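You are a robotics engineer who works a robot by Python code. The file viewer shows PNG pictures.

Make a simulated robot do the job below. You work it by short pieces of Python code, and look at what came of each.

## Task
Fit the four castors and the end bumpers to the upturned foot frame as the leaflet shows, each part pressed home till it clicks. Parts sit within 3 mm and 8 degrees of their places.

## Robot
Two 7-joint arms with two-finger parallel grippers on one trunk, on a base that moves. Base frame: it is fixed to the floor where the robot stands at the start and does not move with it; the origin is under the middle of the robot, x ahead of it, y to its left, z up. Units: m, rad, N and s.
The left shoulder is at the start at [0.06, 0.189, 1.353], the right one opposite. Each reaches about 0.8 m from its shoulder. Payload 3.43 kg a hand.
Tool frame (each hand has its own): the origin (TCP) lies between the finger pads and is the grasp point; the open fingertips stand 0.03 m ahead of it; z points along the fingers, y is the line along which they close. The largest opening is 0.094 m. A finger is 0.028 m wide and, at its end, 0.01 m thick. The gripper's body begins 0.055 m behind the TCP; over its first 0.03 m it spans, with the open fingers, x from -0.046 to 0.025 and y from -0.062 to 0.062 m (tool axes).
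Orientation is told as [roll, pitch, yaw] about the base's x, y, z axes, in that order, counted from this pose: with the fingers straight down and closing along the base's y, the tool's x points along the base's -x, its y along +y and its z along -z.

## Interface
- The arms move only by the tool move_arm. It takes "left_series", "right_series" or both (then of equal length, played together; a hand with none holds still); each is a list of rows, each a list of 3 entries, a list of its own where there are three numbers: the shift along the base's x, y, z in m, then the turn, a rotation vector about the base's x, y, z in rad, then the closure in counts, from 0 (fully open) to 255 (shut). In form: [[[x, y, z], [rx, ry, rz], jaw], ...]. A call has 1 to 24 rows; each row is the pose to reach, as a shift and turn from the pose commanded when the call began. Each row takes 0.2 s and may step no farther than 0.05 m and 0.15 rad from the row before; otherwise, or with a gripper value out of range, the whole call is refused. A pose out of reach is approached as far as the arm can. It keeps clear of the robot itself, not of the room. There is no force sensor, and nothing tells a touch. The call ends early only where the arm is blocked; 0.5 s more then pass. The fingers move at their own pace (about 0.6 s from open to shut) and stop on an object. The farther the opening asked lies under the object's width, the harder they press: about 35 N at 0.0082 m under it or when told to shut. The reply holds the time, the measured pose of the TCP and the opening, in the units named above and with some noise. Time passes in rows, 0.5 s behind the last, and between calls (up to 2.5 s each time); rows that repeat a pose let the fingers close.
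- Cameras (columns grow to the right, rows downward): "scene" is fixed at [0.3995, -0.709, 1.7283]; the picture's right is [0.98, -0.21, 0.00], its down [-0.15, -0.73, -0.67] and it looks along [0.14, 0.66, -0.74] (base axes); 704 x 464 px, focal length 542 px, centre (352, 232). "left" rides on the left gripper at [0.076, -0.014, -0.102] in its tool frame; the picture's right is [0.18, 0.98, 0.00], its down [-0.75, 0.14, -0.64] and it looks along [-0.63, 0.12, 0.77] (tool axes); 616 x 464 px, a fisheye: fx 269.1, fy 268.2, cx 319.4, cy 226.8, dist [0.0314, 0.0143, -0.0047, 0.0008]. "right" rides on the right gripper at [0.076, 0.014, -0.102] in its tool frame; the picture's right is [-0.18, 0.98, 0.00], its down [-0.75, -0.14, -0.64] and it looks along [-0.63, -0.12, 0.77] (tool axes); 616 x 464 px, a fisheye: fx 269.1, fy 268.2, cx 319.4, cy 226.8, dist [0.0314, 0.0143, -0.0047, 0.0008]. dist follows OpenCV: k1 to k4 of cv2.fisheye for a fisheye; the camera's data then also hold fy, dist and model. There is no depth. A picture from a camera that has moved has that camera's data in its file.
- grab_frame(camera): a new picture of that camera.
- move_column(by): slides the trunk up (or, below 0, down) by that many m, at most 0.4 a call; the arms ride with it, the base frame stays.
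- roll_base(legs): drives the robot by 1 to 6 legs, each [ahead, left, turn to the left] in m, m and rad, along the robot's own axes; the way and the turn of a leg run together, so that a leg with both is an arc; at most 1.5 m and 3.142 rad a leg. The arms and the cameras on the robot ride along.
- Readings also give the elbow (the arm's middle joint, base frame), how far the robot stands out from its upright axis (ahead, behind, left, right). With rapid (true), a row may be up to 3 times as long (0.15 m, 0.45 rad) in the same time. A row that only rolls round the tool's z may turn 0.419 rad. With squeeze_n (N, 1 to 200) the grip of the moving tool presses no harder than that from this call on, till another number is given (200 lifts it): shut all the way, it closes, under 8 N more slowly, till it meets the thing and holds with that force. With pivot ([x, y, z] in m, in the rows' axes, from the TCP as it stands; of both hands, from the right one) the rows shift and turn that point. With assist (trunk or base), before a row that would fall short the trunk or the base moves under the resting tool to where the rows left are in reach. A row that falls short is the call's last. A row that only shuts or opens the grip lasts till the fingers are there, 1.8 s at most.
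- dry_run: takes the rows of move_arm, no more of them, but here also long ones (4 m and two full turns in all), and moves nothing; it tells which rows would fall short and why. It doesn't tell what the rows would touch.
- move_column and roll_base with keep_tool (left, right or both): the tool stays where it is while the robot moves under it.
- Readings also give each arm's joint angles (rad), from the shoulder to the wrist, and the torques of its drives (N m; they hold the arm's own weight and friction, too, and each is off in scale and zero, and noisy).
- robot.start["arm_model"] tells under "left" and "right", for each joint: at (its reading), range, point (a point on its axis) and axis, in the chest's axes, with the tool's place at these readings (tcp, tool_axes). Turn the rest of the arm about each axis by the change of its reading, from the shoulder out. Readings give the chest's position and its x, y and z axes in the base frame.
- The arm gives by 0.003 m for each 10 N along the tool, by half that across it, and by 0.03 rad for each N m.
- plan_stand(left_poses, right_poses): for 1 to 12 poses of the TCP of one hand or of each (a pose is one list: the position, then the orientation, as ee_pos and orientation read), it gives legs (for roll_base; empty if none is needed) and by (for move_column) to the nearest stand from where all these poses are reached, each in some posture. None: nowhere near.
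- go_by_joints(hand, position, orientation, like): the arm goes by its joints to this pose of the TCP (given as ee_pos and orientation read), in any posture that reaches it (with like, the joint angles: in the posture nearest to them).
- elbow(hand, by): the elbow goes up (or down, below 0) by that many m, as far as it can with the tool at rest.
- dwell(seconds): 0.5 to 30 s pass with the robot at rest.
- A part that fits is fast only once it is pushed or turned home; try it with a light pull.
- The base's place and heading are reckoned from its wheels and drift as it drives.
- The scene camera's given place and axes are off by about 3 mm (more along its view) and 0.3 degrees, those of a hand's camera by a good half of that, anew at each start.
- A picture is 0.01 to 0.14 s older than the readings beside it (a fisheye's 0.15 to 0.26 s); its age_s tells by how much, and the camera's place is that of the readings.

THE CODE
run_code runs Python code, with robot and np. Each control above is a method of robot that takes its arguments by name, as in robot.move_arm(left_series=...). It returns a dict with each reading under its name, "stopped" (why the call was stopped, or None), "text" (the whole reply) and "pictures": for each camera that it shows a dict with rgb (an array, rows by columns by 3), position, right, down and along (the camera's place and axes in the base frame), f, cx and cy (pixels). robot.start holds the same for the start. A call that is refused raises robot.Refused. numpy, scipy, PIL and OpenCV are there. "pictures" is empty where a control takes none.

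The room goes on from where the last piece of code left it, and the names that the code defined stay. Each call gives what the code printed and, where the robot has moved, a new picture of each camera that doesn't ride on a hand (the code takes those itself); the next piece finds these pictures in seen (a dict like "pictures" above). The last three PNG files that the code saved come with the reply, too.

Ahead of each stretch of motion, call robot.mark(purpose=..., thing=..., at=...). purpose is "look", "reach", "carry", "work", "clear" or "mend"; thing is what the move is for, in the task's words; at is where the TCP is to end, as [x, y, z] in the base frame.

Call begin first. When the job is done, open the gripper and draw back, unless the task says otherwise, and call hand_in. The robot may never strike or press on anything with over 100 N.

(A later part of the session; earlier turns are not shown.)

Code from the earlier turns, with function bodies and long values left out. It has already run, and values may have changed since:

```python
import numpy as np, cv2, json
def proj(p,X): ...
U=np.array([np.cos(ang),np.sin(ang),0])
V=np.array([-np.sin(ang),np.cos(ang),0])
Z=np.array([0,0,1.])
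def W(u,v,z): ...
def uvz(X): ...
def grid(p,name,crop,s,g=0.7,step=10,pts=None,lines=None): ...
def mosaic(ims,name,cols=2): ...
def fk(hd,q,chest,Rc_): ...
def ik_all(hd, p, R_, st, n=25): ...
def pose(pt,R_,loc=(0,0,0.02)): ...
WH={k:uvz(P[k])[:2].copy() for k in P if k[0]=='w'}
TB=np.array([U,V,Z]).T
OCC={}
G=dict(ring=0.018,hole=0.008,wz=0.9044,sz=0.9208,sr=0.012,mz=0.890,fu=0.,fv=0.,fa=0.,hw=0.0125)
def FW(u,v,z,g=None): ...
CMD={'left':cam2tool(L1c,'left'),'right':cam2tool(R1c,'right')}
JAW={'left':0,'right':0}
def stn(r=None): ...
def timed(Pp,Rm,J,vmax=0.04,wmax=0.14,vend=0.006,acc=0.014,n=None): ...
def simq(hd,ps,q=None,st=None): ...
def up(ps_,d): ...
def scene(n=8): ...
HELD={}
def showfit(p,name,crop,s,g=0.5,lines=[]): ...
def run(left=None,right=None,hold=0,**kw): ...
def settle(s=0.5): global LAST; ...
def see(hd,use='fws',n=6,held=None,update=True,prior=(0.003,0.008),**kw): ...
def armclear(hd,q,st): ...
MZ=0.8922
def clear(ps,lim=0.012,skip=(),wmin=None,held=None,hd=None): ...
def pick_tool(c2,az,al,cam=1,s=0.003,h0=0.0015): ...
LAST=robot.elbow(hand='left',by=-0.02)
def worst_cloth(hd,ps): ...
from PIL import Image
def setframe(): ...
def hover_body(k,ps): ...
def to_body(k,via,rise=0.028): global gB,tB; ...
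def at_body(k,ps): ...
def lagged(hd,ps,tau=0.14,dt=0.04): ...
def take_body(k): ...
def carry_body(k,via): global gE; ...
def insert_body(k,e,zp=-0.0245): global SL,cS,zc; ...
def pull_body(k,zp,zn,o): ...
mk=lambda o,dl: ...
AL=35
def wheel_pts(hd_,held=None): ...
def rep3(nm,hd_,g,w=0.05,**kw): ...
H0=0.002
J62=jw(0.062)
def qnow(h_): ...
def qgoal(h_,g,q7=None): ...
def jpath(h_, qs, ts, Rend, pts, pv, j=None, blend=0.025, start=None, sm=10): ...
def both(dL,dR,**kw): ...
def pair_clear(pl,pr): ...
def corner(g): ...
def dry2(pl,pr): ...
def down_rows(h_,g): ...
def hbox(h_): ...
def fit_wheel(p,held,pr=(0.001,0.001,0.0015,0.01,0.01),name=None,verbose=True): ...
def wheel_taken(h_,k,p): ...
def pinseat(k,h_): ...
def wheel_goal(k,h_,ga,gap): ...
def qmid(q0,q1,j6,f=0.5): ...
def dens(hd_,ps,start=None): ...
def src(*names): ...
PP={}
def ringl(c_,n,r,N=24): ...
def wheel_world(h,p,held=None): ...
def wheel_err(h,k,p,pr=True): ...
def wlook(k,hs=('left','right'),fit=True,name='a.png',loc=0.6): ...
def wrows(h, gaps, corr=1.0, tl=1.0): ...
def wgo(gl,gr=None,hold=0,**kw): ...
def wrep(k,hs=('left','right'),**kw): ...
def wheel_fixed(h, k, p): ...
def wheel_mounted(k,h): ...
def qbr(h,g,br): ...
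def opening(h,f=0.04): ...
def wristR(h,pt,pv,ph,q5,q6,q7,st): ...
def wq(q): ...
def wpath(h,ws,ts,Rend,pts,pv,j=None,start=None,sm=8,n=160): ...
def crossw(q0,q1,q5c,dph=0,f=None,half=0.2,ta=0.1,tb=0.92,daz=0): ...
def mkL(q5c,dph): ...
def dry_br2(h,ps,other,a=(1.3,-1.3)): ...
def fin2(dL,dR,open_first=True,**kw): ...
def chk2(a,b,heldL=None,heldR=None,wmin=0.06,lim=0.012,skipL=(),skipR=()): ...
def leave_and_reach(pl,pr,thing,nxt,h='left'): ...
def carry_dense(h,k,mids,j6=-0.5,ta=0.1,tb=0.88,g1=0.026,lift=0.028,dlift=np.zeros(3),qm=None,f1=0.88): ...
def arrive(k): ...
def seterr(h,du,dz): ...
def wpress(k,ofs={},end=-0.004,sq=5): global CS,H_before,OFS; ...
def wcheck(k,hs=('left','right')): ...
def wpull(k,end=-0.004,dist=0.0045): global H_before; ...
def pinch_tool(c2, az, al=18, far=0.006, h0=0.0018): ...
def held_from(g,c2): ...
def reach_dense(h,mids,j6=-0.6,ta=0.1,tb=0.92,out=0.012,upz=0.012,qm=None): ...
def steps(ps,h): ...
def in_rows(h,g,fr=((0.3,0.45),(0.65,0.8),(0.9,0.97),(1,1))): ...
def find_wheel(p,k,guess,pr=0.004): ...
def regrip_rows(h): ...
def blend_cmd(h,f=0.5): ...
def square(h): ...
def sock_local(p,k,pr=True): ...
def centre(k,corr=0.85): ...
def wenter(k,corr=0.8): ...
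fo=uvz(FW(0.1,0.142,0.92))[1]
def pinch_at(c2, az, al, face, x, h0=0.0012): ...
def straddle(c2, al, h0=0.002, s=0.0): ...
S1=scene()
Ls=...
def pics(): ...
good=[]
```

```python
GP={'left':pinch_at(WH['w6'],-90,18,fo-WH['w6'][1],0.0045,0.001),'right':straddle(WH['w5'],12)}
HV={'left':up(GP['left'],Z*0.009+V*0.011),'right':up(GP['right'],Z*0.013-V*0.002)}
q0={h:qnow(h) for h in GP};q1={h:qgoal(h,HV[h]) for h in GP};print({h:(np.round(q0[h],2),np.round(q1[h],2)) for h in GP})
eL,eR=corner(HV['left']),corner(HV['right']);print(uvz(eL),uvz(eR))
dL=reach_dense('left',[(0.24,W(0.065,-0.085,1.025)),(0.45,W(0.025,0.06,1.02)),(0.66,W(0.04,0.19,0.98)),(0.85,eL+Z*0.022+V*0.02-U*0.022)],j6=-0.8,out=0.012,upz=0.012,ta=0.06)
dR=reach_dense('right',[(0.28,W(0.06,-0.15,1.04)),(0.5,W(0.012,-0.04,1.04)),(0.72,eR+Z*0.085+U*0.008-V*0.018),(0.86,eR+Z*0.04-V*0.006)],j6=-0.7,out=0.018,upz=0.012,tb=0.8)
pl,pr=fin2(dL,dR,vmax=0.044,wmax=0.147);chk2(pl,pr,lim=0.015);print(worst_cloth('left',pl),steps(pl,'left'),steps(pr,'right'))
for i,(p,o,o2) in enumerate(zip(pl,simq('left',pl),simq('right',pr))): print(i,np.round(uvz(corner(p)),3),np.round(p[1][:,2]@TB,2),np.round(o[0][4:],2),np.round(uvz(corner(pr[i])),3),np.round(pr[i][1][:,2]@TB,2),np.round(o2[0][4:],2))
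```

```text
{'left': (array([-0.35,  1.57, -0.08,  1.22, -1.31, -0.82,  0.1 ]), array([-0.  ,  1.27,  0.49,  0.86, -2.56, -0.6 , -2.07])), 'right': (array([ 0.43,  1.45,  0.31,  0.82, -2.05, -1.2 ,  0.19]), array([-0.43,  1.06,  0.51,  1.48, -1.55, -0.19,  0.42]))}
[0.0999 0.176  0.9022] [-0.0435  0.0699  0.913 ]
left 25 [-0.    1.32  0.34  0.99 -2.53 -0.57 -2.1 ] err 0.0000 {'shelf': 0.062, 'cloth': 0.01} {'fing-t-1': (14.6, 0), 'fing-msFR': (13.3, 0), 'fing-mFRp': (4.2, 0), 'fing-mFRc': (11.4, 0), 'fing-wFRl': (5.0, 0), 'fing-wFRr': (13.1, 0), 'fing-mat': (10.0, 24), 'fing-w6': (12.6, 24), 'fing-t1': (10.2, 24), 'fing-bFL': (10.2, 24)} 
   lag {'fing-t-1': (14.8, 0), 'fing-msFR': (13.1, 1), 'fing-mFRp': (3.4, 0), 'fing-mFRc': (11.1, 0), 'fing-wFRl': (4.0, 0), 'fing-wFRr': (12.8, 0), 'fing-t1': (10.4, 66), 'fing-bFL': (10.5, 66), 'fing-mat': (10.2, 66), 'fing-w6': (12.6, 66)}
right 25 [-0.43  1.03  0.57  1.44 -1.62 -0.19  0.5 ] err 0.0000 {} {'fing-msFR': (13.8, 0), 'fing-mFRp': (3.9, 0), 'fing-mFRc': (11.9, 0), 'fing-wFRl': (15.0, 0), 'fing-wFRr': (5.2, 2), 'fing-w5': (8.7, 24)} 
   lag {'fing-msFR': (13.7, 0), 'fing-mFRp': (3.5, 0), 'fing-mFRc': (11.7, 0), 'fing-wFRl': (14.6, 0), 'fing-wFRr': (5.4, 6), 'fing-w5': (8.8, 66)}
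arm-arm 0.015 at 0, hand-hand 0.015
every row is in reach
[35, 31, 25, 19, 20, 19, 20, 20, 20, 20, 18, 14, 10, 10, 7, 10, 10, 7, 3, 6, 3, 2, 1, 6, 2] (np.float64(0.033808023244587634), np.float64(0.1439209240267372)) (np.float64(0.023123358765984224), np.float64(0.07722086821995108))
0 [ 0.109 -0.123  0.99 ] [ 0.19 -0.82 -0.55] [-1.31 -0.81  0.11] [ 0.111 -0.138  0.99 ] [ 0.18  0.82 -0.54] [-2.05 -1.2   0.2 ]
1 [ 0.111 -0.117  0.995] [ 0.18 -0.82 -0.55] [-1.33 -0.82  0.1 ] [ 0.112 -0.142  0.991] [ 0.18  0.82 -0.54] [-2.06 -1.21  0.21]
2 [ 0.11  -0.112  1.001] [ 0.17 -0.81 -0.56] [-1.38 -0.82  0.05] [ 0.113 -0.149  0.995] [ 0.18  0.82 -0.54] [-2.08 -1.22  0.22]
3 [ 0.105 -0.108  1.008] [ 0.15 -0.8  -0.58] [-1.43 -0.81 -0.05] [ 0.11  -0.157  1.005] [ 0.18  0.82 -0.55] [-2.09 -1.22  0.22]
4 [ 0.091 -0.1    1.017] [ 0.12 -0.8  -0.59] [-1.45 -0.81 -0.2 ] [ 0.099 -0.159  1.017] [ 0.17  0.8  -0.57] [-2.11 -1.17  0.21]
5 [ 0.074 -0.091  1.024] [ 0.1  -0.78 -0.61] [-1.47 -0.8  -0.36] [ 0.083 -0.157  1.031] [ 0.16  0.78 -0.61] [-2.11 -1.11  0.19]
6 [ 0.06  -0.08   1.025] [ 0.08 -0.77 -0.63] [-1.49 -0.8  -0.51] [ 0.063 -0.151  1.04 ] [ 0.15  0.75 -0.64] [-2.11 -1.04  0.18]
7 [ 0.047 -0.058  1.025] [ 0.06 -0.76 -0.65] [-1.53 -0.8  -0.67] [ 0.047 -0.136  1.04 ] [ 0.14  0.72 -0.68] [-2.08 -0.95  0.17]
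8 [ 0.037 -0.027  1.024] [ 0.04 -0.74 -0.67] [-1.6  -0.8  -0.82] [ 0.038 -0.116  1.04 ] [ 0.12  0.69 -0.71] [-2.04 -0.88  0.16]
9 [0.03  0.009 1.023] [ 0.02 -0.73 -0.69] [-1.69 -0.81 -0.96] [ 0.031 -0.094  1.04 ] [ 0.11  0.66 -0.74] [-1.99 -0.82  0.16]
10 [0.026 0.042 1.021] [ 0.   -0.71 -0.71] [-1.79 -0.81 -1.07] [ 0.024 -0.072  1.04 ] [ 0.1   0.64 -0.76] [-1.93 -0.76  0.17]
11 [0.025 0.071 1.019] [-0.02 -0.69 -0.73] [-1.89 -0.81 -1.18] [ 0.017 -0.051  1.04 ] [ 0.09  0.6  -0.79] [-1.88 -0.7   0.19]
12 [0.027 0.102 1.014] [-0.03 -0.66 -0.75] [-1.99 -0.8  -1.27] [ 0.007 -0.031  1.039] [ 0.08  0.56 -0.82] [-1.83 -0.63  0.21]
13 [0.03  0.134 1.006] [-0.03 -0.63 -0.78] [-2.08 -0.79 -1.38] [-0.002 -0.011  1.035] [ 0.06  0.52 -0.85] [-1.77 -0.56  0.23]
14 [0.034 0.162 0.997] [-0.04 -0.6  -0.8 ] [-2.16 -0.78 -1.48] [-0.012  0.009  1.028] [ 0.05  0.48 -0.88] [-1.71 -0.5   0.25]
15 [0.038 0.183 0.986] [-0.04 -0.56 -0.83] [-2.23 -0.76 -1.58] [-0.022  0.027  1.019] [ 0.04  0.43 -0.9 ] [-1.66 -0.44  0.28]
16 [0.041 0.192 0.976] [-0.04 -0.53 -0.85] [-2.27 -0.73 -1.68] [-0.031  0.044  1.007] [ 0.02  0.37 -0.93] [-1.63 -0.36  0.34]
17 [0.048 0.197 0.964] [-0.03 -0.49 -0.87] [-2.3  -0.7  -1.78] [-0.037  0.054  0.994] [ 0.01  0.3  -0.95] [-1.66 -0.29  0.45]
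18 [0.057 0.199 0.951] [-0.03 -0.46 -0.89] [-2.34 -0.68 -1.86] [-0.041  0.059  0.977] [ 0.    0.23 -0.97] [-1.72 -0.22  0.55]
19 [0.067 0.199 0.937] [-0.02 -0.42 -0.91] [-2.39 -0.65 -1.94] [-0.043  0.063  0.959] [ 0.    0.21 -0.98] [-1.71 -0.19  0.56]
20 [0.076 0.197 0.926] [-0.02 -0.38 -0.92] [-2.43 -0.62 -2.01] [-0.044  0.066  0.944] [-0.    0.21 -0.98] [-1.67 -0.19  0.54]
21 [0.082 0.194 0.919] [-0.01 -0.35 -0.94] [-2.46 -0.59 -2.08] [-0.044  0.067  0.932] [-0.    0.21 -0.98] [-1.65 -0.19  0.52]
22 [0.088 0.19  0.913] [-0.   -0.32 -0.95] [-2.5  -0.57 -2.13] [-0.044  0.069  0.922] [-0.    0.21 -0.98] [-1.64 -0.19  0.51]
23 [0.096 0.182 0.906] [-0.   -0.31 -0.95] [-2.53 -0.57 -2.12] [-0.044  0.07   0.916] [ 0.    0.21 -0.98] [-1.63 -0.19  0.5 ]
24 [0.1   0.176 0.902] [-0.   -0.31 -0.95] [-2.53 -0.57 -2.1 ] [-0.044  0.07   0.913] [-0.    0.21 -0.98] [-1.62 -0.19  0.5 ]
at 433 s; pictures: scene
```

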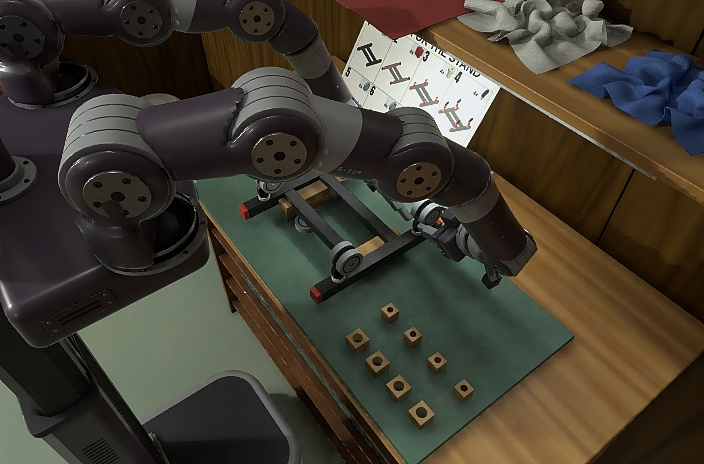

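```python
print({h:(np.round(uvz(CMD[h][0]),4),JAW[h],LAST[h+'_gripper_width']) for h in CMD},WH,HELD.keys())
qm=qmid(q0['left'],q1['left'],-0.8);qm[4]+=0.35;qm[6]-=0.35
dL=reach_dense('left',[(0.24,W(0.065,-0.087,1.028)),(0.45,W(0.025,0.06,1.025)),(0.66,W(0.04,0.19,0.98)),(0.85,eL+Z*0.022+V*0.02-U*0.022)],out=0.012,upz=0.012,ta=0.06,tb=0.95,qm=qm)
pl,pr=fin2(dL,dR,vmax=0.044,wmax=0.147);chk2(pl,pr,lim=0.015);print(worst_cloth('left',pl),steps(pl,'left'),steps(pr,'right'))
print(dry_br2('right',pr,pl,a=(1.0,-1.0)))
```

```text
{'left': (array([ 0.1074, -0.0908,  0.9956]), 255, 0.0493), 'right': (array([ 0.1093, -0.1708,  0.9952]), 255, 0.0482)} {'w5': array([-0.0435,  0.0565]), 'w6': array([0.0999, 0.1332])} dict_keys([])
left 25 [-0.    1.33  0.33  1.   -2.53 -0.57 -2.1 ] err 0.0000 {'shelf': 0.062, 'cloth': 0.01} {'fing-t-1': (14.6, 0), 'fing-msFR': (13.3, 0), 'fing-mFRp': (4.2, 0), 'fing-mFRc': (11.4, 0), 'fing-wFRl': (5.0, 0), 'fing-wFRr': (13.1, 0), 'fing-t1': (10.2, 24), 'fing-mat': (10.0, 24), 'fing-w6': (12.6, 24), 'fing-bFL': (10.2, 24)} 
   lag {'fing-t-1': (14.8, 0), 'fing-msFR': (13.1, 1), 'fing-mFRp': (3.4, 0), 'fing-mFRc': (11.1, 0), 'fing-wFRl': (4.0, 0), 'fing-wFRr': (12.8, 0), 'fing-t1': (10.4, 66), 'fing-mat': (10.2, 66), 'fing-bFL': (10.5, 66), 'fing-w6': (12.6, 66)}
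right 25 [-0.43  1.03  0.57  1.44 -1.62 -0.19  0.5 ] err 0.0000 {} {'fing-msFR': (13.8, 0), 'fing-mFRp': (3.9, 0), 'fing-mFRc': (11.9, 0), 'fing-wFRl': (15.0, 0), 'fing-wFRr': (5.2, 2), 'fing-w5': (8.7, 24)} 
   lag {'fing-msFR': (13.7, 0), 'fing-mFRp': (3.5, 0), 'fing-mFRc': (11.7, 0), 'fing-wFRl': (14.6, 0), 'fing-wFRr': (5.4, 6), 'fing-w5': (8.8, 66)}
arm-arm 0.015 at 0, hand-hand 0.015
every row is in reach
[35, 32, 29, 29, 23, 29, 35, 35, 39, 40, 43, 44, 40, 36, 36, 32, 24, 20, 17, 7, 7, 3, 8, 6, 2] (np.float64(0.03507174054271034), np.float64(0.1463352657431017)) (np.float64(0.023123358765984224), np.float64(0.07722086821995108))
+
at 433 s; pictures: scene
```

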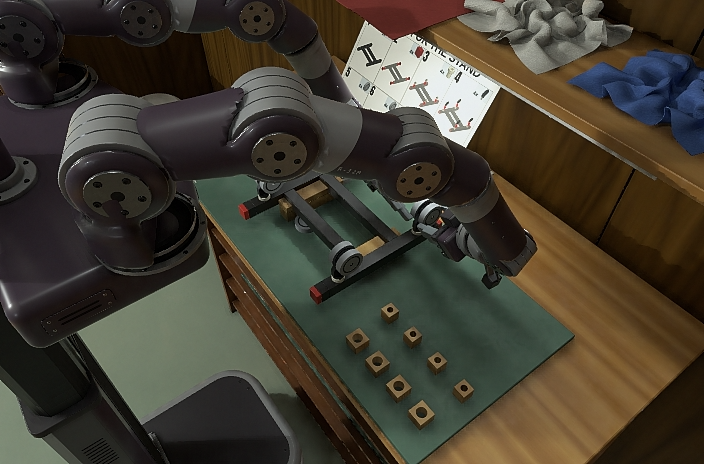

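```python
S_before=scene()
leave_and_reach(pl,pr,'wheels of the far-right castor','last two wheels, lying under the frame')
for h in('left','right'): PP[h]=see(h,update=False)
mosaic([showfit(PP[h],None,(120,40,520,340),2.3,g=0.6) for h in('left','right')],'a.png',2)
S1=scene();mosaic([grid(s_,None,(280,0,520,110),3.5,g=0.7) for s_ in(S_before,S1)],'b.png',2)
print(armclear('left',qnow('left'),stn()))
```

```text
left t=433.6 uvz [ 0.1075 -0.0887  0.9955] read-cmd mm [ 0.1  2.1 -0.1] mrad [0. 1. 0.] w 0.0624 q [-0.35  1.57 -0.08  1.22 -1.31 -0.82  0.1 ] chest z 1.3627
right t=433.6 uvz [ 0.1099 -0.1749  0.996 ] read-cmd mm [ 0.5 -4.1  0.8] mrad [ 2. -2. -2.] w 0.0625 q [ 0.44  1.45  0.31  0.82 -2.05 -1.2   0.2 ] chest z 1.3627
left t=439.6 uvz [0.1046 0.1722 0.9357] read-cmd mm [4.7 0.2 0.7] mrad [ 4.  2. -2.] w 0.0624 q [-0.01  1.49 -0.01  1.21 -2.52 -0.55 -2.12] chest z 1.366
right t=439.6 uvz [-0.0439  0.0466  0.9396] read-cmd mm [-0.4 -3.4  0.2] mrad [-0. -5.  1.] w 0.0625 q [-0.42  0.98  0.68  1.37 -1.68 -0.19  0.54] chest z 1.366
  locate top 79/119 w5 17/17 w5b 1/4 w5o 2/5 w6 2/5 w6o 7/8 xbot 8/10 xtop 25/32 | med 0.28 sd [0.25 0.24 0.4  3.26 2.89 1.44] frame [-0.61 -0.8   5.62]
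  seen-cmd mm [ 2.59  2.02 -0.4 ] mrad [11.  7. -1.] | seen-read [-1.7  1.4 -1. ] [7. 5. 0.]
  locate w5 2/4 w5b 4/4 w5o 8/8 xbot 18/18 xtop 52/54 | med 0.20 sd [0.35 0.38 0.4  3.01 3.04 3.69] frame [-0.73 -0.8   6.56]
  seen-cmd mm [-0.01 -1.12  0.24] mrad [ 1. -7.  5.] | seen-read [1.  2.  0.3] [ 2. -2.  4.]
{'shelf': np.float64(0.05469494172093027), 'cloth': np.float64(0.001268261796469848), 'leaf': np.float64(0.11405237083429356), 'chest': np.float64(0.2719565738879651)}
at 440 s; pictures: scene, a.png, b.png
```

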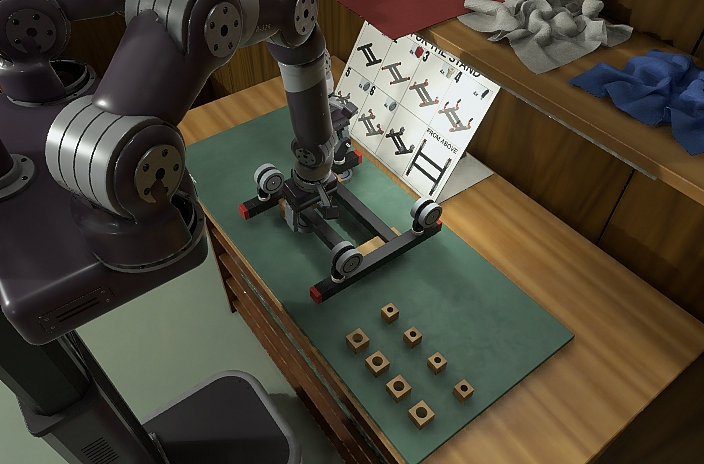

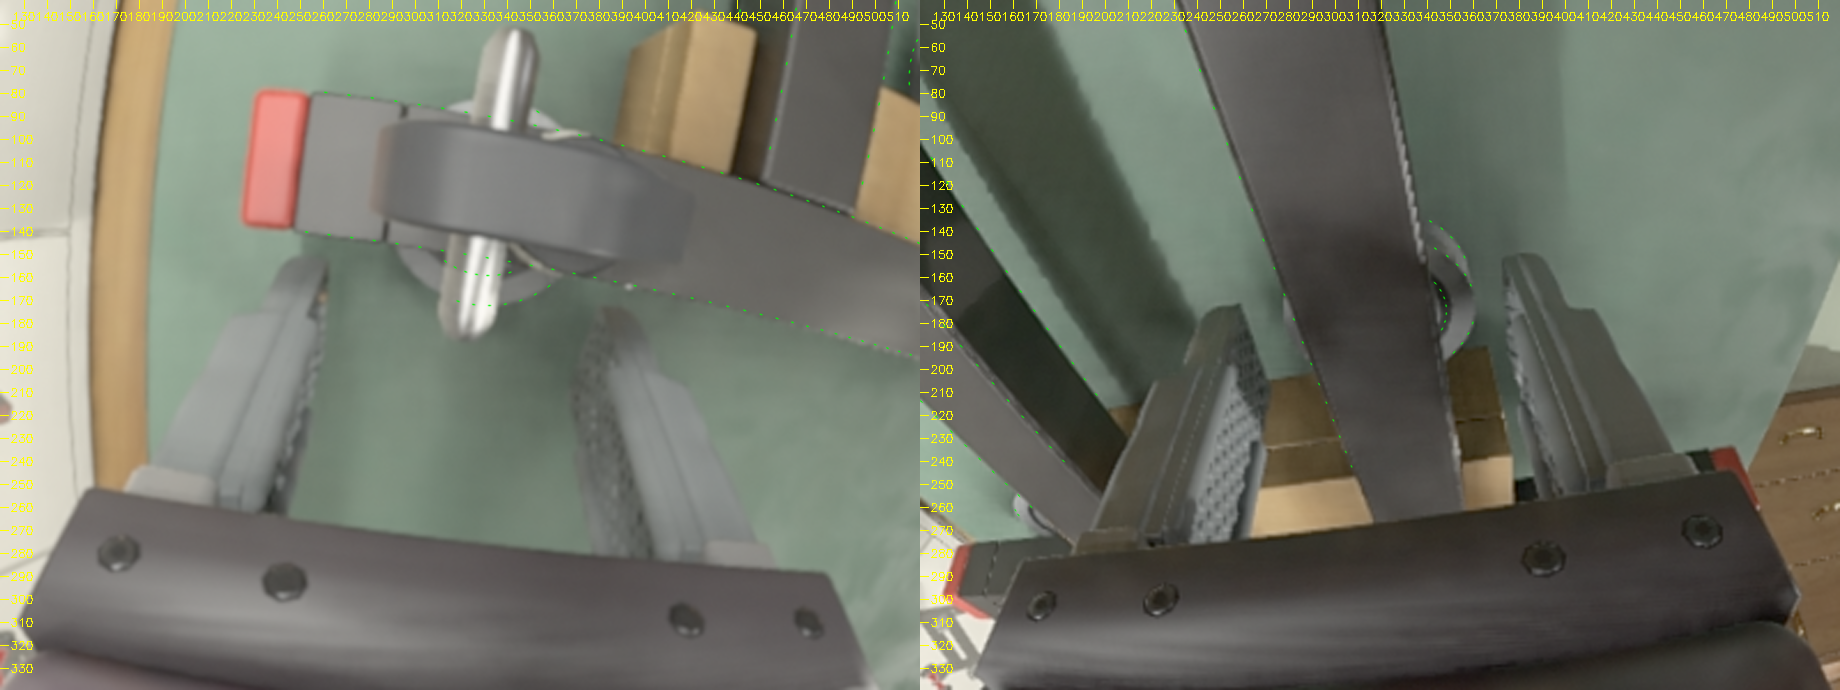

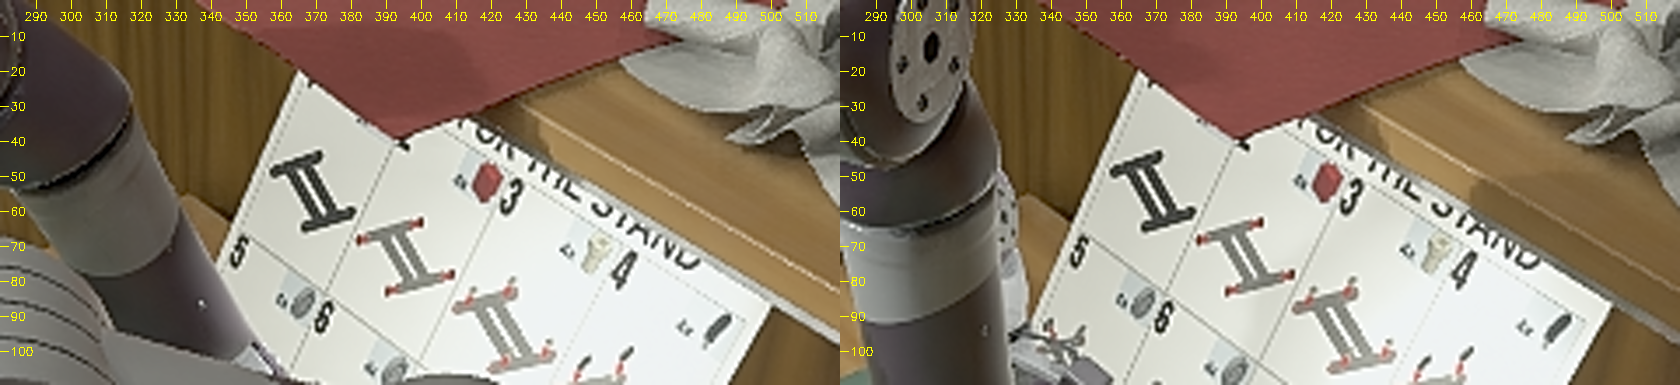

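```python
G['fu'],G['fv'],G['fa']=PP['left']['frame'];fo=uvz(FW(0.1,0.142,0.92))[1];print(fo)
GP['left']=pinch_at(WH['w6'],-90,18,fo-WH['w6'][1],0.0045,0.001)
blend_cmd('left',0.5);blend_cmd('right',0.5);CMD['left']=up(CMD['left'],Z*0.0003)
a=in_rows('left',GP['left'],((0.25,0.45),(0.6,0.8),(0.88,0.97),(1,1)));b=down_rows('right',GP['right'])
print(clear(a[:-1],hd='left',lim=0.02),clear(b[:-1],hd='right',lim=0.02),dry2(a,b))
run(left=a,right=b,squeeze_n=6);settle(0.5)
for h in('left','right'):
    PP[h]=see(h,update=False,use='f');print(LAST[h+'_gripper_width'],np.round(uvz(PP[h]['tool'][0]+PP[h]['tool'][1]@np.array([0.014,0,0.03])),4))
mosaic([showfit(PP[h],None,(220,70,420,260),4.5,g=0.55) for h in('left','right')],'a.png',2)
```

```text
0.1417600658357365
{'fing-t1': (2.4, 3), 'fing-bFL': (2.4, 3), 'fing-mat': (1.0, 3), 'fing-w6': (7.2, 2), 'body-mFLa': (5.6, 3), 'body-mFLp': (17.6, 3), 'fing-mFLp': (19.7, 3)} {'fing-c1': (13.1, 1), 'fing-x-1': (18.5, 1), 'fing-mat': (2.0, 3), 'fing-w5': (7.0, 1)} every row is in reach
left t=443.0 uvz [0.0999 0.1596 0.9263] read-cmd mm [ 0.  -0.2  0.3] mrad [-6. -2. -0.] w 0.0478 q [-0.03  1.5   0.    1.2  -2.47 -0.53 -2.15] chest z 1.366
right t=443.0 uvz [-0.0431  0.0492  0.9266] read-cmd mm [ 0.4 -2.8  0.2] mrad [-1.  5.  1.] w 0.0489 q [-0.43  1.04  0.64  1.35 -1.69 -0.19  0.56] chest z 1.366
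  locate top 76/103 xbot 5/9 xtop 32/36 | med 0.25 sd [0.95 0.69 0.39 3.59 2.91 3.52] frame [-0.57 -0.82  6.11]
  seen-cmd mm [-0.82  0.4  -0.13] mrad [-0.  6. -3.] | seen-read [-0.6  0.6 -0.4] [ 6.  8. -3.]
0.0478 [0.0991 0.1377 0.9017]
  locate xbot 19/19 xtop 54/59 | med 0.31 sd [1.43 2.73 0.27 2.78 2.33 3.97] frame [-0.62 -0.83  5.92]
  seen-cmd mm [ 0.97  0.06 -0.7 ] mrad [-4. -1.  1.] | seen-read [ 0.7  3.  -0.8] [-3. -6.  0.]
0.0489 [-0.0425  0.0446  0.8936]
at 444 s; pictures: scene, a.png
```

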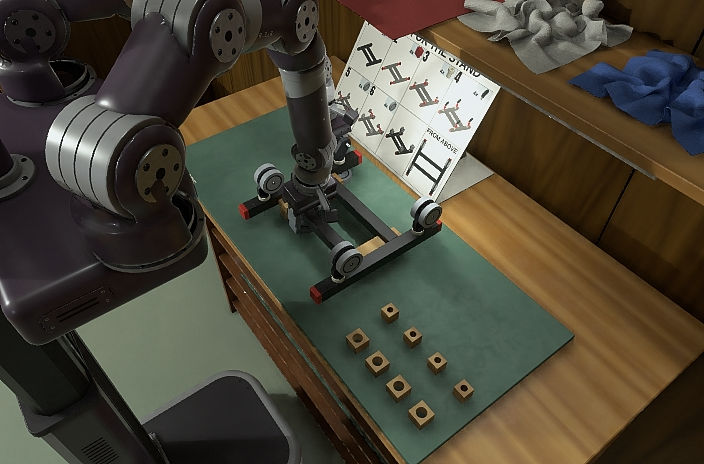

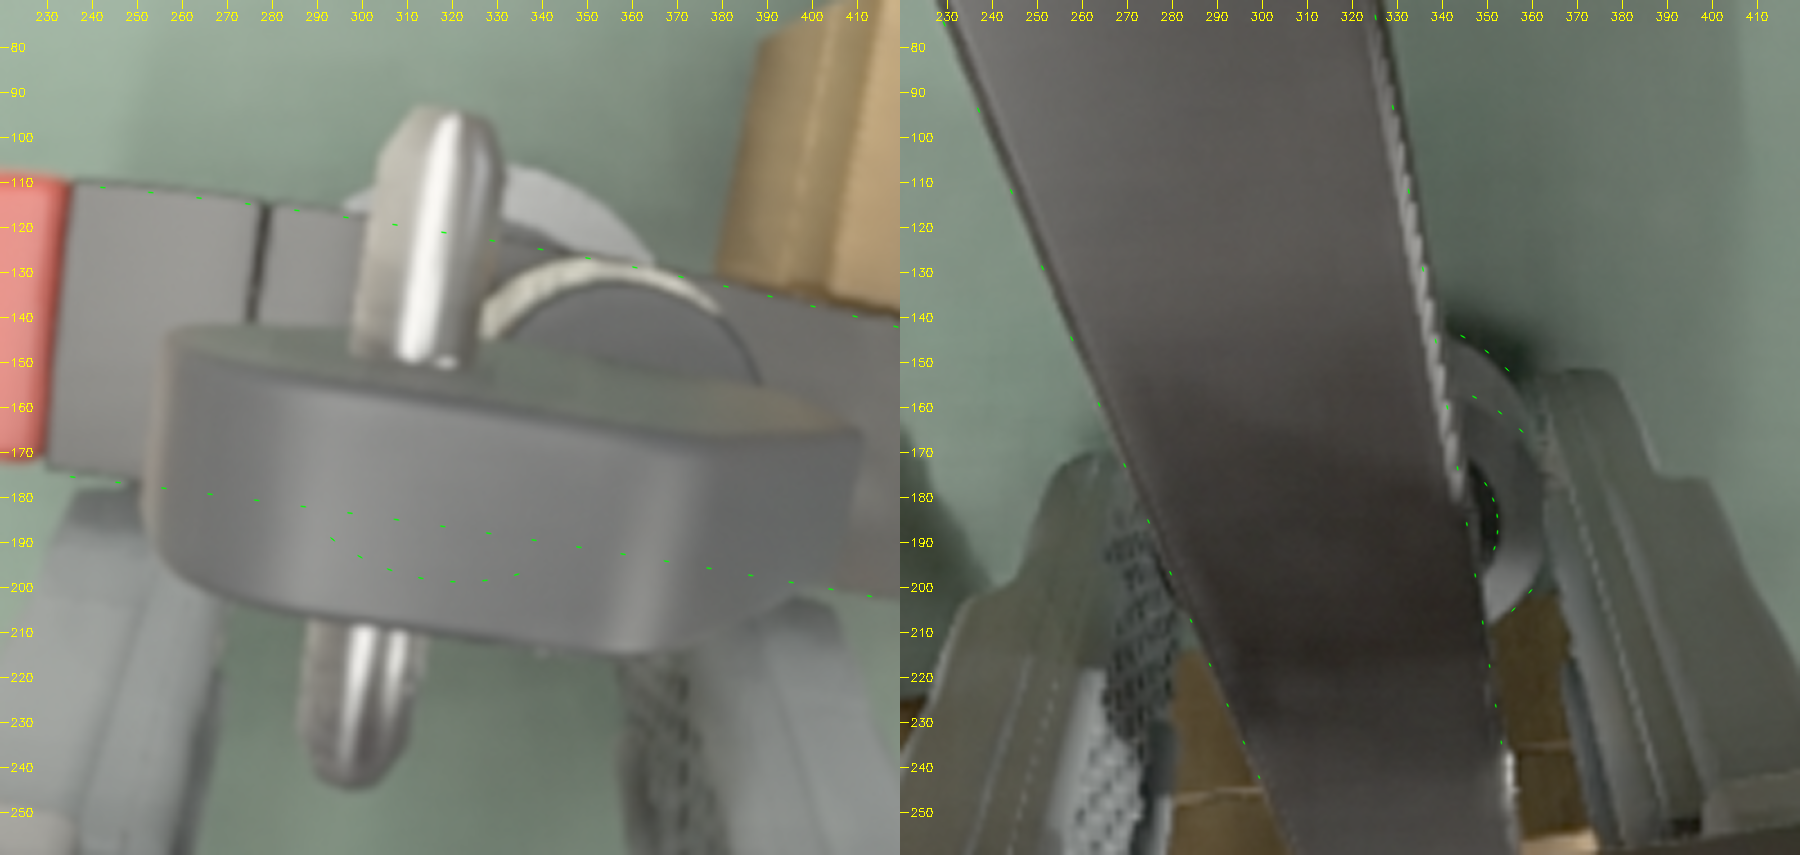

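```python
cl,cr=CMD['left'],CMD['right'];fs=(0.1,0.33,0.6,0.83,0.96,1);dl=V*0.036;dr=-U*0.0117-V*0.026
a=[(cl[0]+dl*f,cl[1],255) for f in fs];b=[(cr[0]+dr*f,cr[1],255) for f in fs]
print(clear(a,hd='left',wmin=0.048,lim=0.015,skip=('w6',)),clear(b,hd='right',wmin=0.049,lim=0.015,skip=('w5',)))
robot.mark(purpose='work',thing='last two wheels, drawn out from under the frame',at=list(map(float,a[-1][0])))
run(left=a,right=b);settle(0.5)
setframe()
for h,k,g in(('left','w6',(0.0995,0.169)),('right','w5',(-0.0545,0.031))):
    PP[h]=see(h,update=False,use='f');print(LAST[h+'_gripper_width']);find_wheel(PP[h],k,g)
mosaic([showfit(PP[h],None,(220,70,420,260),4.5,g=0.55) for h in('left','right')],'a.png',2)
```

```text
{'fing-t1': (5.0, 0), 'fing-bFL': (6.0, 0), 'fing-mat': (1.0, 0), 'body-mFLa': (9.2, 0)} {'fing-x-1': (3.3, 5), 'fing-mat': (2.0, 0), 'cam-wNRl': (11.8, 5)}
left t=445.0 uvz [0.1002 0.1964 0.9264] read-cmd mm [0.3 0.5 0.4] mrad [-6. -2. -0.] w 0.0478 q [ 0.05  1.5   0.01  1.19 -2.49 -0.55 -2.2 ] chest z 1.366
right t=445.0 uvz [-0.0539  0.024   0.927 ] read-cmd mm [ 1.4 -2.   0.6] mrad [-0.  3.  1.] w 0.0489 q [-0.37  0.94  0.83  1.29 -1.61 -0.19  0.42] chest z 1.366
  locate bot 28/30 top 64/90 xtop 11/11 | med 0.30 sd [1.01 0.7  0.44 3.25 3.75 3.53] frame [-0.78  0.51  2.7 ]
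  seen-cmd mm [-1.33  1.87 -1.51] mrad [-4. -2. -0.] | seen-read [-1.6  1.4 -1.9] [ 2. -1.  0.]
0.0478
  wheel w6 [0.0985 0.1699] moved from guess [-1.   0.9] 92 92
  locate xbot 32/40 xtop 39/56 | med 0.21 sd [1.41 2.74 0.24 2.55 2.13 3.85] frame [-0.87  0.51  2.76]
  seen-cmd mm [ 1.97 -0.12 -1.98] mrad [-6. -6.  0.] | seen-read [ 0.6  2.1 -2.5] [-6. -9. -1.]
0.0488
  wheel w5 [-0.053   0.0296] moved from guess [ 1.5 -1.4] 18 35
at 446 s; pictures: scene, a.png
```

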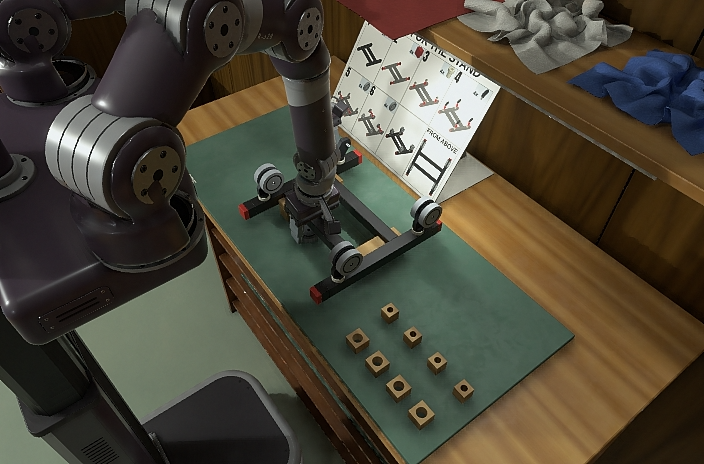

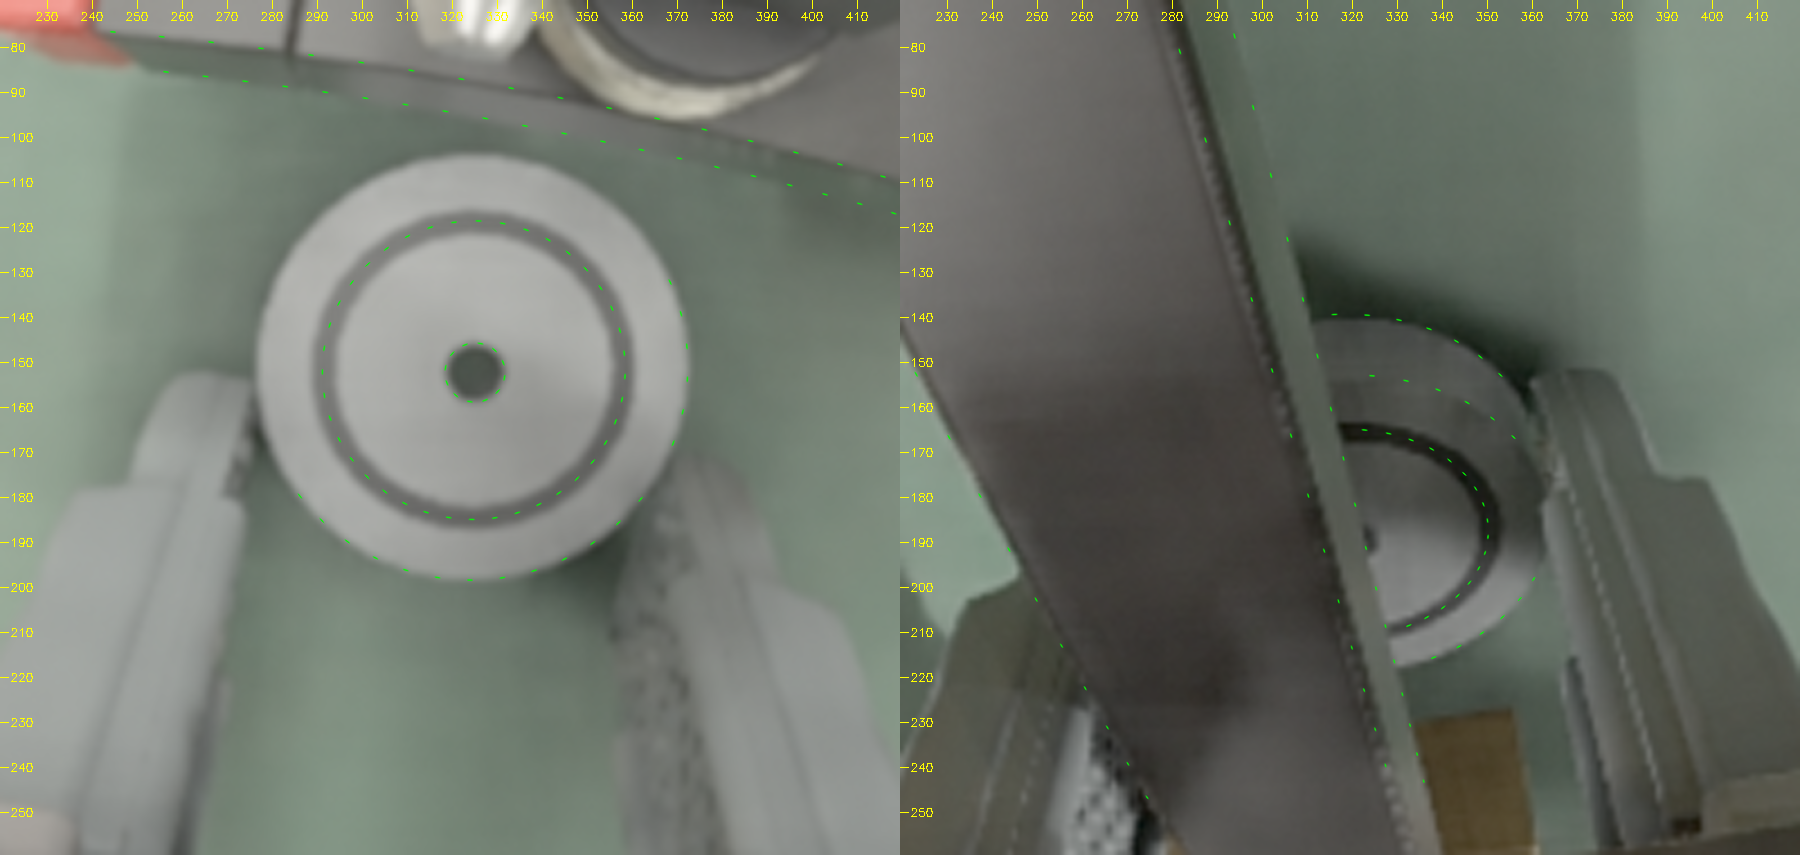

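```python
setframe()
for h in('left','right'):
    blend_cmd(h,0.6);CMD[h]=up(CMD[h],Z*0.0012)
nf=uvz(FW(-0.0568,0.03,0.92))[0];print(nf)
GP={'left':pick_tool(WH['w6'],-90,AL,1,h0=0.003),'right':pinch_at(WH['w5'],0,19,WH['w5'][0]-nf,0.0045,0.001)}
HV={'left':up(GP['left'],Z*0.007+V*0.004),'right':up(GP['right'],Z*0.010-U*0.011)}
q0={h:qnow(h) for h in GP};q1={h:qgoal(h,HV[h]) for h in GP};print({h:(np.round(q0[h],2),np.round(q1[h],2)) for h in GP})
PT=np.array([0,0,0.03]);cR=CMD['right'][0]+CMD['right'][1]@PT;eR=HV['right'][0]+HV['right'][1]@PT;print(uvz(cR),uvz(eR))
qm=qmid(q0['right'],q1['right'],-0.33)
dR=jpath('right',[q0['right'],qm,q1['right']],[0.16,0.5,0.86],HV['right'][1],[(0.1,cR+Z*0.03+U*0.002),(0.24,cR+Z*0.064),(0.48,cR+Z*0.07-U*0.022),(0.72,eR+Z*0.045-U*0.012),(0.87,eR+Z*0.018-U*0.008),(1,eR)],PT,j=([0,1],[J62,J62]))
pr=timed(*dR,vend=0.003,wmax=0.145,acc=0.011);pr=[(*CMD['right'],J62)]+pr
rl=regrip_rows('left');pl=rl+[rl[-1]]*(len(pr)-len(rl))
chk2(pl,pr,lim=0.015);print(steps(pl,'left'),steps(pr,'right'))
for i,(p,o) in enumerate(zip(pr,simq('right',pr))): print(i,np.round(uvz(p[0]+p[1]@PT),3),np.round(p[1][:,2]@TB,2),np.round(p[1][:,0]@TB,2),np.round(o[0],2))
```

```text
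-0.0576904091842065
{'left': (array([ 0.05,  1.5 ,  0.01,  1.19, -2.49, -0.55, -2.2 ]), array([ 0.13,  1.43,  0.37,  0.82, -2.27, -0.83, -2.41])), 'right': (array([-0.37,  0.94,  0.83,  1.29, -1.61, -0.19,  0.42]), array([-0.67,  1.19,  0.32,  1.89,  0.39, -0.56, -2.83]))}
[-0.0532  0.0321  0.8963] [-0.0774  0.0296  0.9078]
left 17 [ 0.13  1.45  0.29  0.89 -2.26 -0.82 -2.43] err 0.0000 {'shelf': 0.063, 'cloth': 0.008} {'fing-mat': (0.6, 0), 'fing-w6': (7.1, 5), 'fing-t1': (12.3, 5), 'fing-bFL': (12.3, 5)} 
   lag {'fing-mat': (0.6, 0), 'fing-w6': (6.4, 2), 'fing-t1': (12.3, 46), 'fing-bFL': (12.3, 46)}
right 17 [-0.67  0.59  1.45  1.03 -2.29  0.27 -0.19] err 0.1751 {} {'fing-x-1': (9.5, 16), 'fing-mat': (1.2, 0), 'fing-w5': (6.7, 1), 'cam-wNRl': (11.8, 0), 'fing-c1': (6.4, 16)} 
   lag {'fing-x-1': (9.5, 46), 'fing-mat': (1.2, 0), 'fing-w5': (5.8, 0), 'cam-wNRl': (11.8, 1), 'fing-c1': (6.4, 46)}
arm-arm 0.050 at 12, hand-hand 0.135
every row is in reach
(np.float64(0.0057273877247545684), np.float64(0.09618804445472932)) (np.float64(0.027685860971274224), np.float64(0.1437834193130902))
0 [-0.053  0.032  0.896] [ 0.    0.21 -0.98] [ 0.   -0.98 -0.21] [-0.37  0.95  0.82  1.29 -1.6  -0.19  0.42]
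1 [-0.052  0.032  0.908] [ 0.    0.21 -0.98] [ 0.   -0.98 -0.21] [-0.37  0.93  0.79  1.34 -1.61 -0.19  0.42]
2 [-0.051  0.032  0.935] [ 0.    0.21 -0.98] [ 0.   -0.98 -0.21] [-0.37  0.86  0.74  1.45 -1.64 -0.19  0.45]
3 [-0.053  0.032  0.958] [-0.01  0.23 -0.97] [ 0.13 -0.96 -0.23] [-0.36  0.79  0.73  1.52 -1.71 -0.22  0.37]
4 [-0.055  0.032  0.962] [-0.01  0.25 -0.97] [ 0.27 -0.93 -0.24] [-0.35  0.73  0.81  1.48 -1.72 -0.24  0.23]
5 [-0.061  0.032  0.964] [ 0.01  0.26 -0.97] [ 0.41 -0.88 -0.23] [-0.35  0.65  0.94  1.43 -1.68 -0.25  0.06]
6 [-0.069  0.032  0.966] [ 0.02  0.26 -0.96] [ 0.53 -0.82 -0.21] [-0.36  0.56  1.08  1.36 -1.64 -0.24 -0.11]
7 [-0.075  0.032  0.966] [ 0.05  0.26 -0.97] [ 0.65 -0.75 -0.16] [-0.38  0.47  1.22  1.3  -1.6  -0.22 -0.27]
8 [-0.079  0.032  0.965] [ 0.08  0.25 -0.97] [ 0.74 -0.66 -0.1 ] [-0.4   0.37  1.37  1.22 -1.55 -0.2  -0.43]
9 [-0.084  0.031  0.963] [ 0.13  0.23 -0.96] [ 0.82 -0.57 -0.03] [-0.43  0.28  1.53  1.13 -1.46 -0.16 -0.62]
10 [-0.088  0.03   0.959] [ 0.17  0.2  -0.96] [ 0.88 -0.47  0.06] [-0.47  0.21  1.66  1.05 -1.32 -0.11 -0.85]
11 [-0.089  0.03   0.954] [ 0.21  0.17 -0.96] [ 0.92 -0.36  0.14] [-0.52  0.12  1.66  0.97 -1.2  -0.04 -1.06]
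12 [-0.089  0.03   0.947] [ 0.25  0.12 -0.96] [ 0.94 -0.25  0.22] [-0.57 -0.03  1.66  0.94 -1.24  0.04 -1.09]
13 [-0.088  0.03   0.938] [ 0.29  0.07 -0.95] [ 0.95 -0.13  0.28] [-0.63  0.01  1.66  0.92 -1.62  0.12 -0.78]
14 [-0.086  0.03   0.929] [ 0.32  0.02 -0.95] [ 0.95 -0.04  0.32] [-0.67  0.35  1.66  0.92 -2.01  0.2  -0.44]
15 [-0.082  0.03   0.915] [ 0.33 -0.   -0.95] [ 0.95 -0.    0.33] [-0.68  0.51  1.52  1.   -2.2   0.26 -0.27]
16 [-0.077  0.03   0.908] [ 0.33 -0.   -0.95] [0.95 0.   0.33] [-0.67  0.59  1.45  1.03 -2.29  0.27 -0.19]
at 446 s; pictures: scene
```

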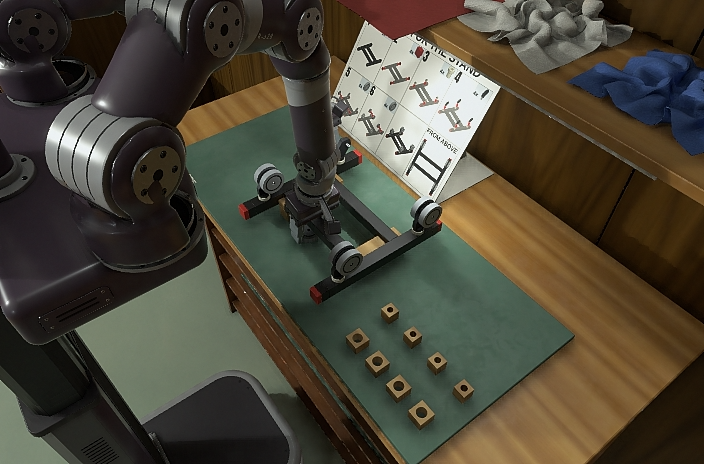

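```python
GP['right']=pinch_at(WH['w5'],0,21,WH['w5'][0]-nf,0.0048,0.001);HV['right']=up(GP['right'],Z*0.010-U*0.011)
q1['right']=qgoal('right',HV['right']);eR=HV['right'][0]+HV['right'][1]@PT;print(np.round(q1['right'],2),[(t[2],round(t[1][6],2)) for t in ik_all('right',*GP['right'],stn()) if t[1][5]<0])
a_,b_=wq(q0['right']),wq(q1['right'])
def mkR(p1,p2,j6a,j6b):
    ws=[a_,[np.radians(p1),-0.8,j6a,-0.62],[np.radians(p2),-0.05,j6b,-1.9],b_]
    d=wpath('right',ws,[0.14,0.38,0.62,0.9],HV['right'][1],[(0.08,cR+Z*0.03+U*0.002),(0.2,cR+Z*0.066),(0.45,cR+Z*0.074-U*0.018),(0.72,eR+Z*0.05-U*0.012),(0.87,eR+Z*0.02-U*0.008),(1,eR)],PT,j=([0,1],[J62,J62]))
    pr=[(*CMD['right'],J62)]+timed(*d,vend=0.003,wmax=0.145,acc=0.011);return pr
for o in((170,175,-0.3,-0.4),(168,175,-0.38,-0.5),(165,172,-0.42,-0.55)):
    pr=mkR(*o);pl=rl+[rl[-1]]*(len(pr)-len(rl));s=simq('right',pr);print(o,len(pr),np.round(s[-1][0],2),'min|J6| %.2f'%min(abs(x[0][5]) for x in s[4:]),dry_br2('right',pr,pl,a=(1.0,-1.0)),dry_br2.why[:120])
```

```text
[-0.69  1.13  0.45  1.82  0.42 -0.59 -2.84] [(np.float64(170.0), np.float64(2.7)), (np.float64(172.5), np.float64(2.84)), (np.float64(175.0), np.float64(2.96)), (np.float64(187.5), np.float64(-2.96)), (np.float64(190.0), np.float64(-2.92)), (np.float64(192.5), np.float64(-2.88)), (np.float64(195.0), np.float64(-2.85))]
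(170, 175, -0.3, -0.4) 18 [-0.69  0.99  0.7   1.65  0.46 -0.54 -2.89] min|J6| 0.24 f right hand would fall short: row 19, 20 (row 19: joint 7 at its end (1 is at the shoulder); short by 0.001 m and 0.279 r
(168, 175, -0.38, -0.5) 19 [-0.69  1.    0.68  1.66  0.46 -0.54 -2.88] min|J6| 0.30 f right hand would fall short: row 20, 21 (row 20: joint 7 at its end (1 is at the shoulder); short by 0.0 m and 0.279 rad
(165, 172, -0.42, -0.55) 20 [-0.69  1.01  0.66  1.68  0.45 -0.55 -2.88] min|J6| 0.31 f right hand would fall short: row 21, 22 (row 21: joint 7 at its end (1 is at the shoulder); short by 0.001 m and 0.279 r
at 446 s; pictures: scene
```

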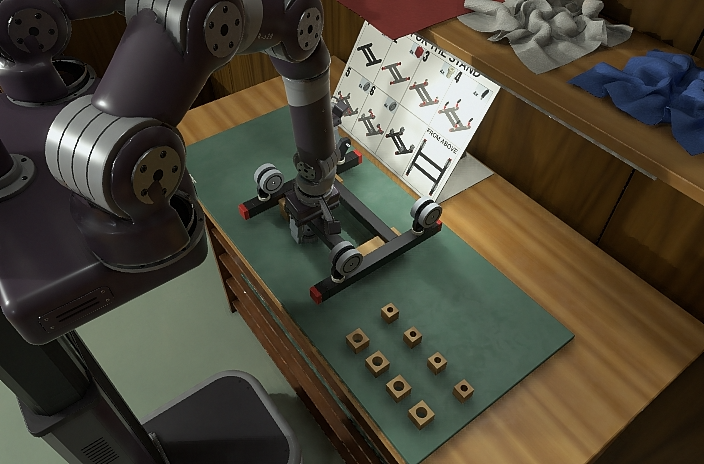

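```python
pr=mkR(168,175,-0.38,-0.5);pl=rl+[rl[-1]]*(len(pr)-len(rl));chk2(pl,pr,lim=0.015);print(steps(pl,'left'),steps(pr,'right'))
for i,(p,o) in enumerate(zip(pr,simq('right',pr))): print(i,np.round(uvz(p[0]+p[1]@PT),3),np.round(p[1][:,2]@TB,2),np.round(o[0],2),round(armclear('right',o[0],stn())['chest']*1e3))
g2=pick_tool((-0.087,0.028),0,AL,1,h0=0.003)
ext=[(*GP['right'],J62),(*up(GP['right'],-U*0.034),J62),(*g2,J62)]
print(dry2(pl+[pl[-1]]*3,pr+ext));rep3('regrip','right',g2,w=0.062,skip=('w5',))
```

```text
left 19 [ 0.13  1.45  0.31  0.88 -2.26 -0.82 -2.43] err 0.0000 {'shelf': 0.063, 'cloth': 0.008} {'fing-mat': (0.6, 0), 'fing-w6': (7.1, 5), 'fing-t1': (12.3, 5), 'fing-bFL': (12.3, 5)} 
   lag {'fing-mat': (0.6, 0), 'fing-w6': (6.4, 2), 'fing-t1': (12.3, 51), 'fing-bFL': (12.3, 51)}
right 19 [-0.69  1.    0.68  1.66  0.46 -0.54 -2.88] err 0.0000 {} {'fing-x-1': (9.1, 18), 'fing-mat': (1.2, 0), 'fing-w5': (6.8, 0), 'cam-wNRl': (11.8, 0), 'fing-c1': (6.4, 18)} 
   lag {'fing-x-1': (9.0, 47), 'fing-mat': (1.2, 0), 'fing-w5': (5.8, 0), 'cam-wNRl': (11.8, 1), 'fing-c1': (6.4, 51)}
arm-arm 0.115 at 18, hand-hand 0.135
every row is in reach
(np.float64(0.0057273877247545684), np.float64(0.09618804445472932)) (np.float64(0.028290560505602365), np.float64(0.1442513593014982))
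0 [-0.053  0.032  0.896] [ 0.    0.21 -0.98] [-0.37  0.95  0.82  1.29 -1.6  -0.19  0.42] 210
1 [-0.052  0.032  0.908] [ 0.    0.21 -0.98] [-0.37  0.93  0.79  1.34 -1.61 -0.19  0.42] 212
2 [-0.051  0.032  0.937] [ 0.    0.21 -0.98] [-0.37  0.85  0.75  1.45 -1.63 -0.2   0.45] 215
3 [-0.054  0.032  0.963] [ 0.07  0.28 -0.96] [-0.34  0.57  1.09  1.34 -1.45 -0.24  0.2 ] 193
4 [-0.057  0.032  0.967] [ 0.17  0.34 -0.92] [-0.33  0.35  1.47  1.14 -1.2  -0.3  -0.12] 159
5 [-0.063  0.032  0.969] [ 0.27  0.38 -0.88] [-0.33  0.26  1.6   1.14 -0.8  -0.39 -0.6 ] 137
6 [-0.068  0.032  0.97 ] [ 0.34  0.39 -0.85] [-0.35  0.34  1.49  1.31 -0.51 -0.55 -1.  ] 131
7 [-0.072  0.032  0.97 ] [ 0.38  0.38 -0.84] [-0.38  0.4   1.42  1.4  -0.38 -0.64 -1.24] 123
8 [-0.075  0.032  0.97 ] [ 0.4   0.37 -0.84] [-0.41  0.44  1.37  1.46 -0.28 -0.7  -1.44] 112
9 [-0.079  0.031  0.968] [ 0.43  0.35 -0.84] [-0.45  0.47  1.33  1.51 -0.18 -0.75 -1.63] 103
10 [-0.083  0.031  0.967] [ 0.45  0.32 -0.84] [-0.49  0.51  1.29  1.55 -0.1  -0.79 -1.8 ] 95
11 [-0.086  0.03   0.964] [ 0.45  0.29 -0.85] [-0.53  0.54  1.25  1.58 -0.02 -0.8  -1.96] 90
12 [-0.089  0.03   0.961] [ 0.44  0.24 -0.87] [-0.57  0.57  1.19  1.61  0.05 -0.75 -2.11] 92
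13 [-0.089  0.03   0.956] [ 0.42  0.19 -0.89] [-0.61  0.61  1.12  1.62  0.13 -0.69 -2.27] 96
14 [-0.088  0.03   0.945] [ 0.4   0.13 -0.91] [-0.64  0.67  1.06  1.61  0.22 -0.63 -2.45] 102
15 [-0.086  0.03   0.934] [ 0.38  0.08 -0.92] [-0.67  0.75  0.98  1.6   0.33 -0.57 -2.64] 108
16 [-0.084  0.03   0.926] [ 0.37  0.03 -0.93] [-0.69  0.82  0.9   1.6   0.43 -0.53 -2.8 ] 112
17 [-0.081  0.03   0.916] [ 0.36  0.   -0.93] [-0.7   0.92  0.78  1.63  0.48 -0.53 -2.89] 118
18 [-0.077  0.03   0.908] [ 0.36 -0.   -0.93] [-0.69  1.    0.68  1.66  0.46 -0.54 -2.88] 122
every row is in reach
regrip r ph 187..205 mg 0.26 q [-0.8  1.1  0.7  1.7  0.6 -0.9 -2.8] {} worst 69 {'fing-mat': (3.0, 0)}
at 446 s; pictures: scene
```

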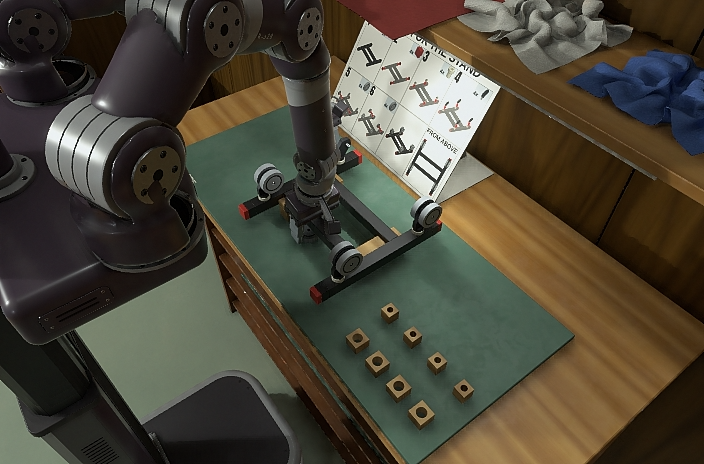

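```python
k_=np.clip((np.arange(len(pr))-4)/8,0,1);pr=[(p[0]-V*0.0025*f,p[1],p[2]) for p,f in zip(pr,k_)]
robot.mark(purpose='reach',thing='last two wheels, gripped anew once clear of the frame',at=list(map(float,GP['right'][0])))
run(left=pl,right=pr);settle(0.5)
for h in('left','right'): PP[h]=see(h,update=False)
mosaic([showfit(PP[h],None,(200,70,440,280),3.8,g=0.55) for h in('left','right')],'a.png',2)
```

```text
left t=450.4 uvz [0.0982 0.1813 0.9347] read-cmd mm [-0.4 -1.3 -0.1] mrad [ 3. -4. -2.] w 0.0621 q [ 0.13  1.63 -0.13  1.19 -2.21 -0.78 -2.49] chest z 1.3648
right t=450.4 uvz [-0.0894  0.0228  0.9389] read-cmd mm [-1.7 -4.3  2.7] mrad [-2.  2. -2.] w 0.0617 q [-0.68  0.75  1.1   1.38  0.56 -0.44 -3.  ] chest z 1.3648
  locate bot 63/64 top 80/122 w5 15/15 w5b 8/9 w5o 12/14 w6 52/52 w6o 20/20 xbot 9/10 xtop 37/52 | med 0.16 sd [0.1  0.08 0.28 1.45 2.33 0.87] frame [ 0.93 -1.1  17.41]
  seen-cmd mm [-0.55 -0.94 -0.09] mrad [ 1. -6. 10.] | seen-read [-0.5  0.4 -0.3] [-2. -2. 13.]
  locate bot 17/17 top 79/106 w5 15/15 w5o 3/5 xbot 0/5 xtop 67/84 | med 0.22 sd [0.16 0.21 0.11 1.69 1.94 3.45] frame [ 0.54 -1.04 15.73]
  seen-cmd mm [-0.91 -4.09  2.15] mrad [-8. -4.  7.] | seen-read [ 0.8  0.4 -0.9] [-7. -3. 11.]
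at 451 s; pictures: scene, a.png
```

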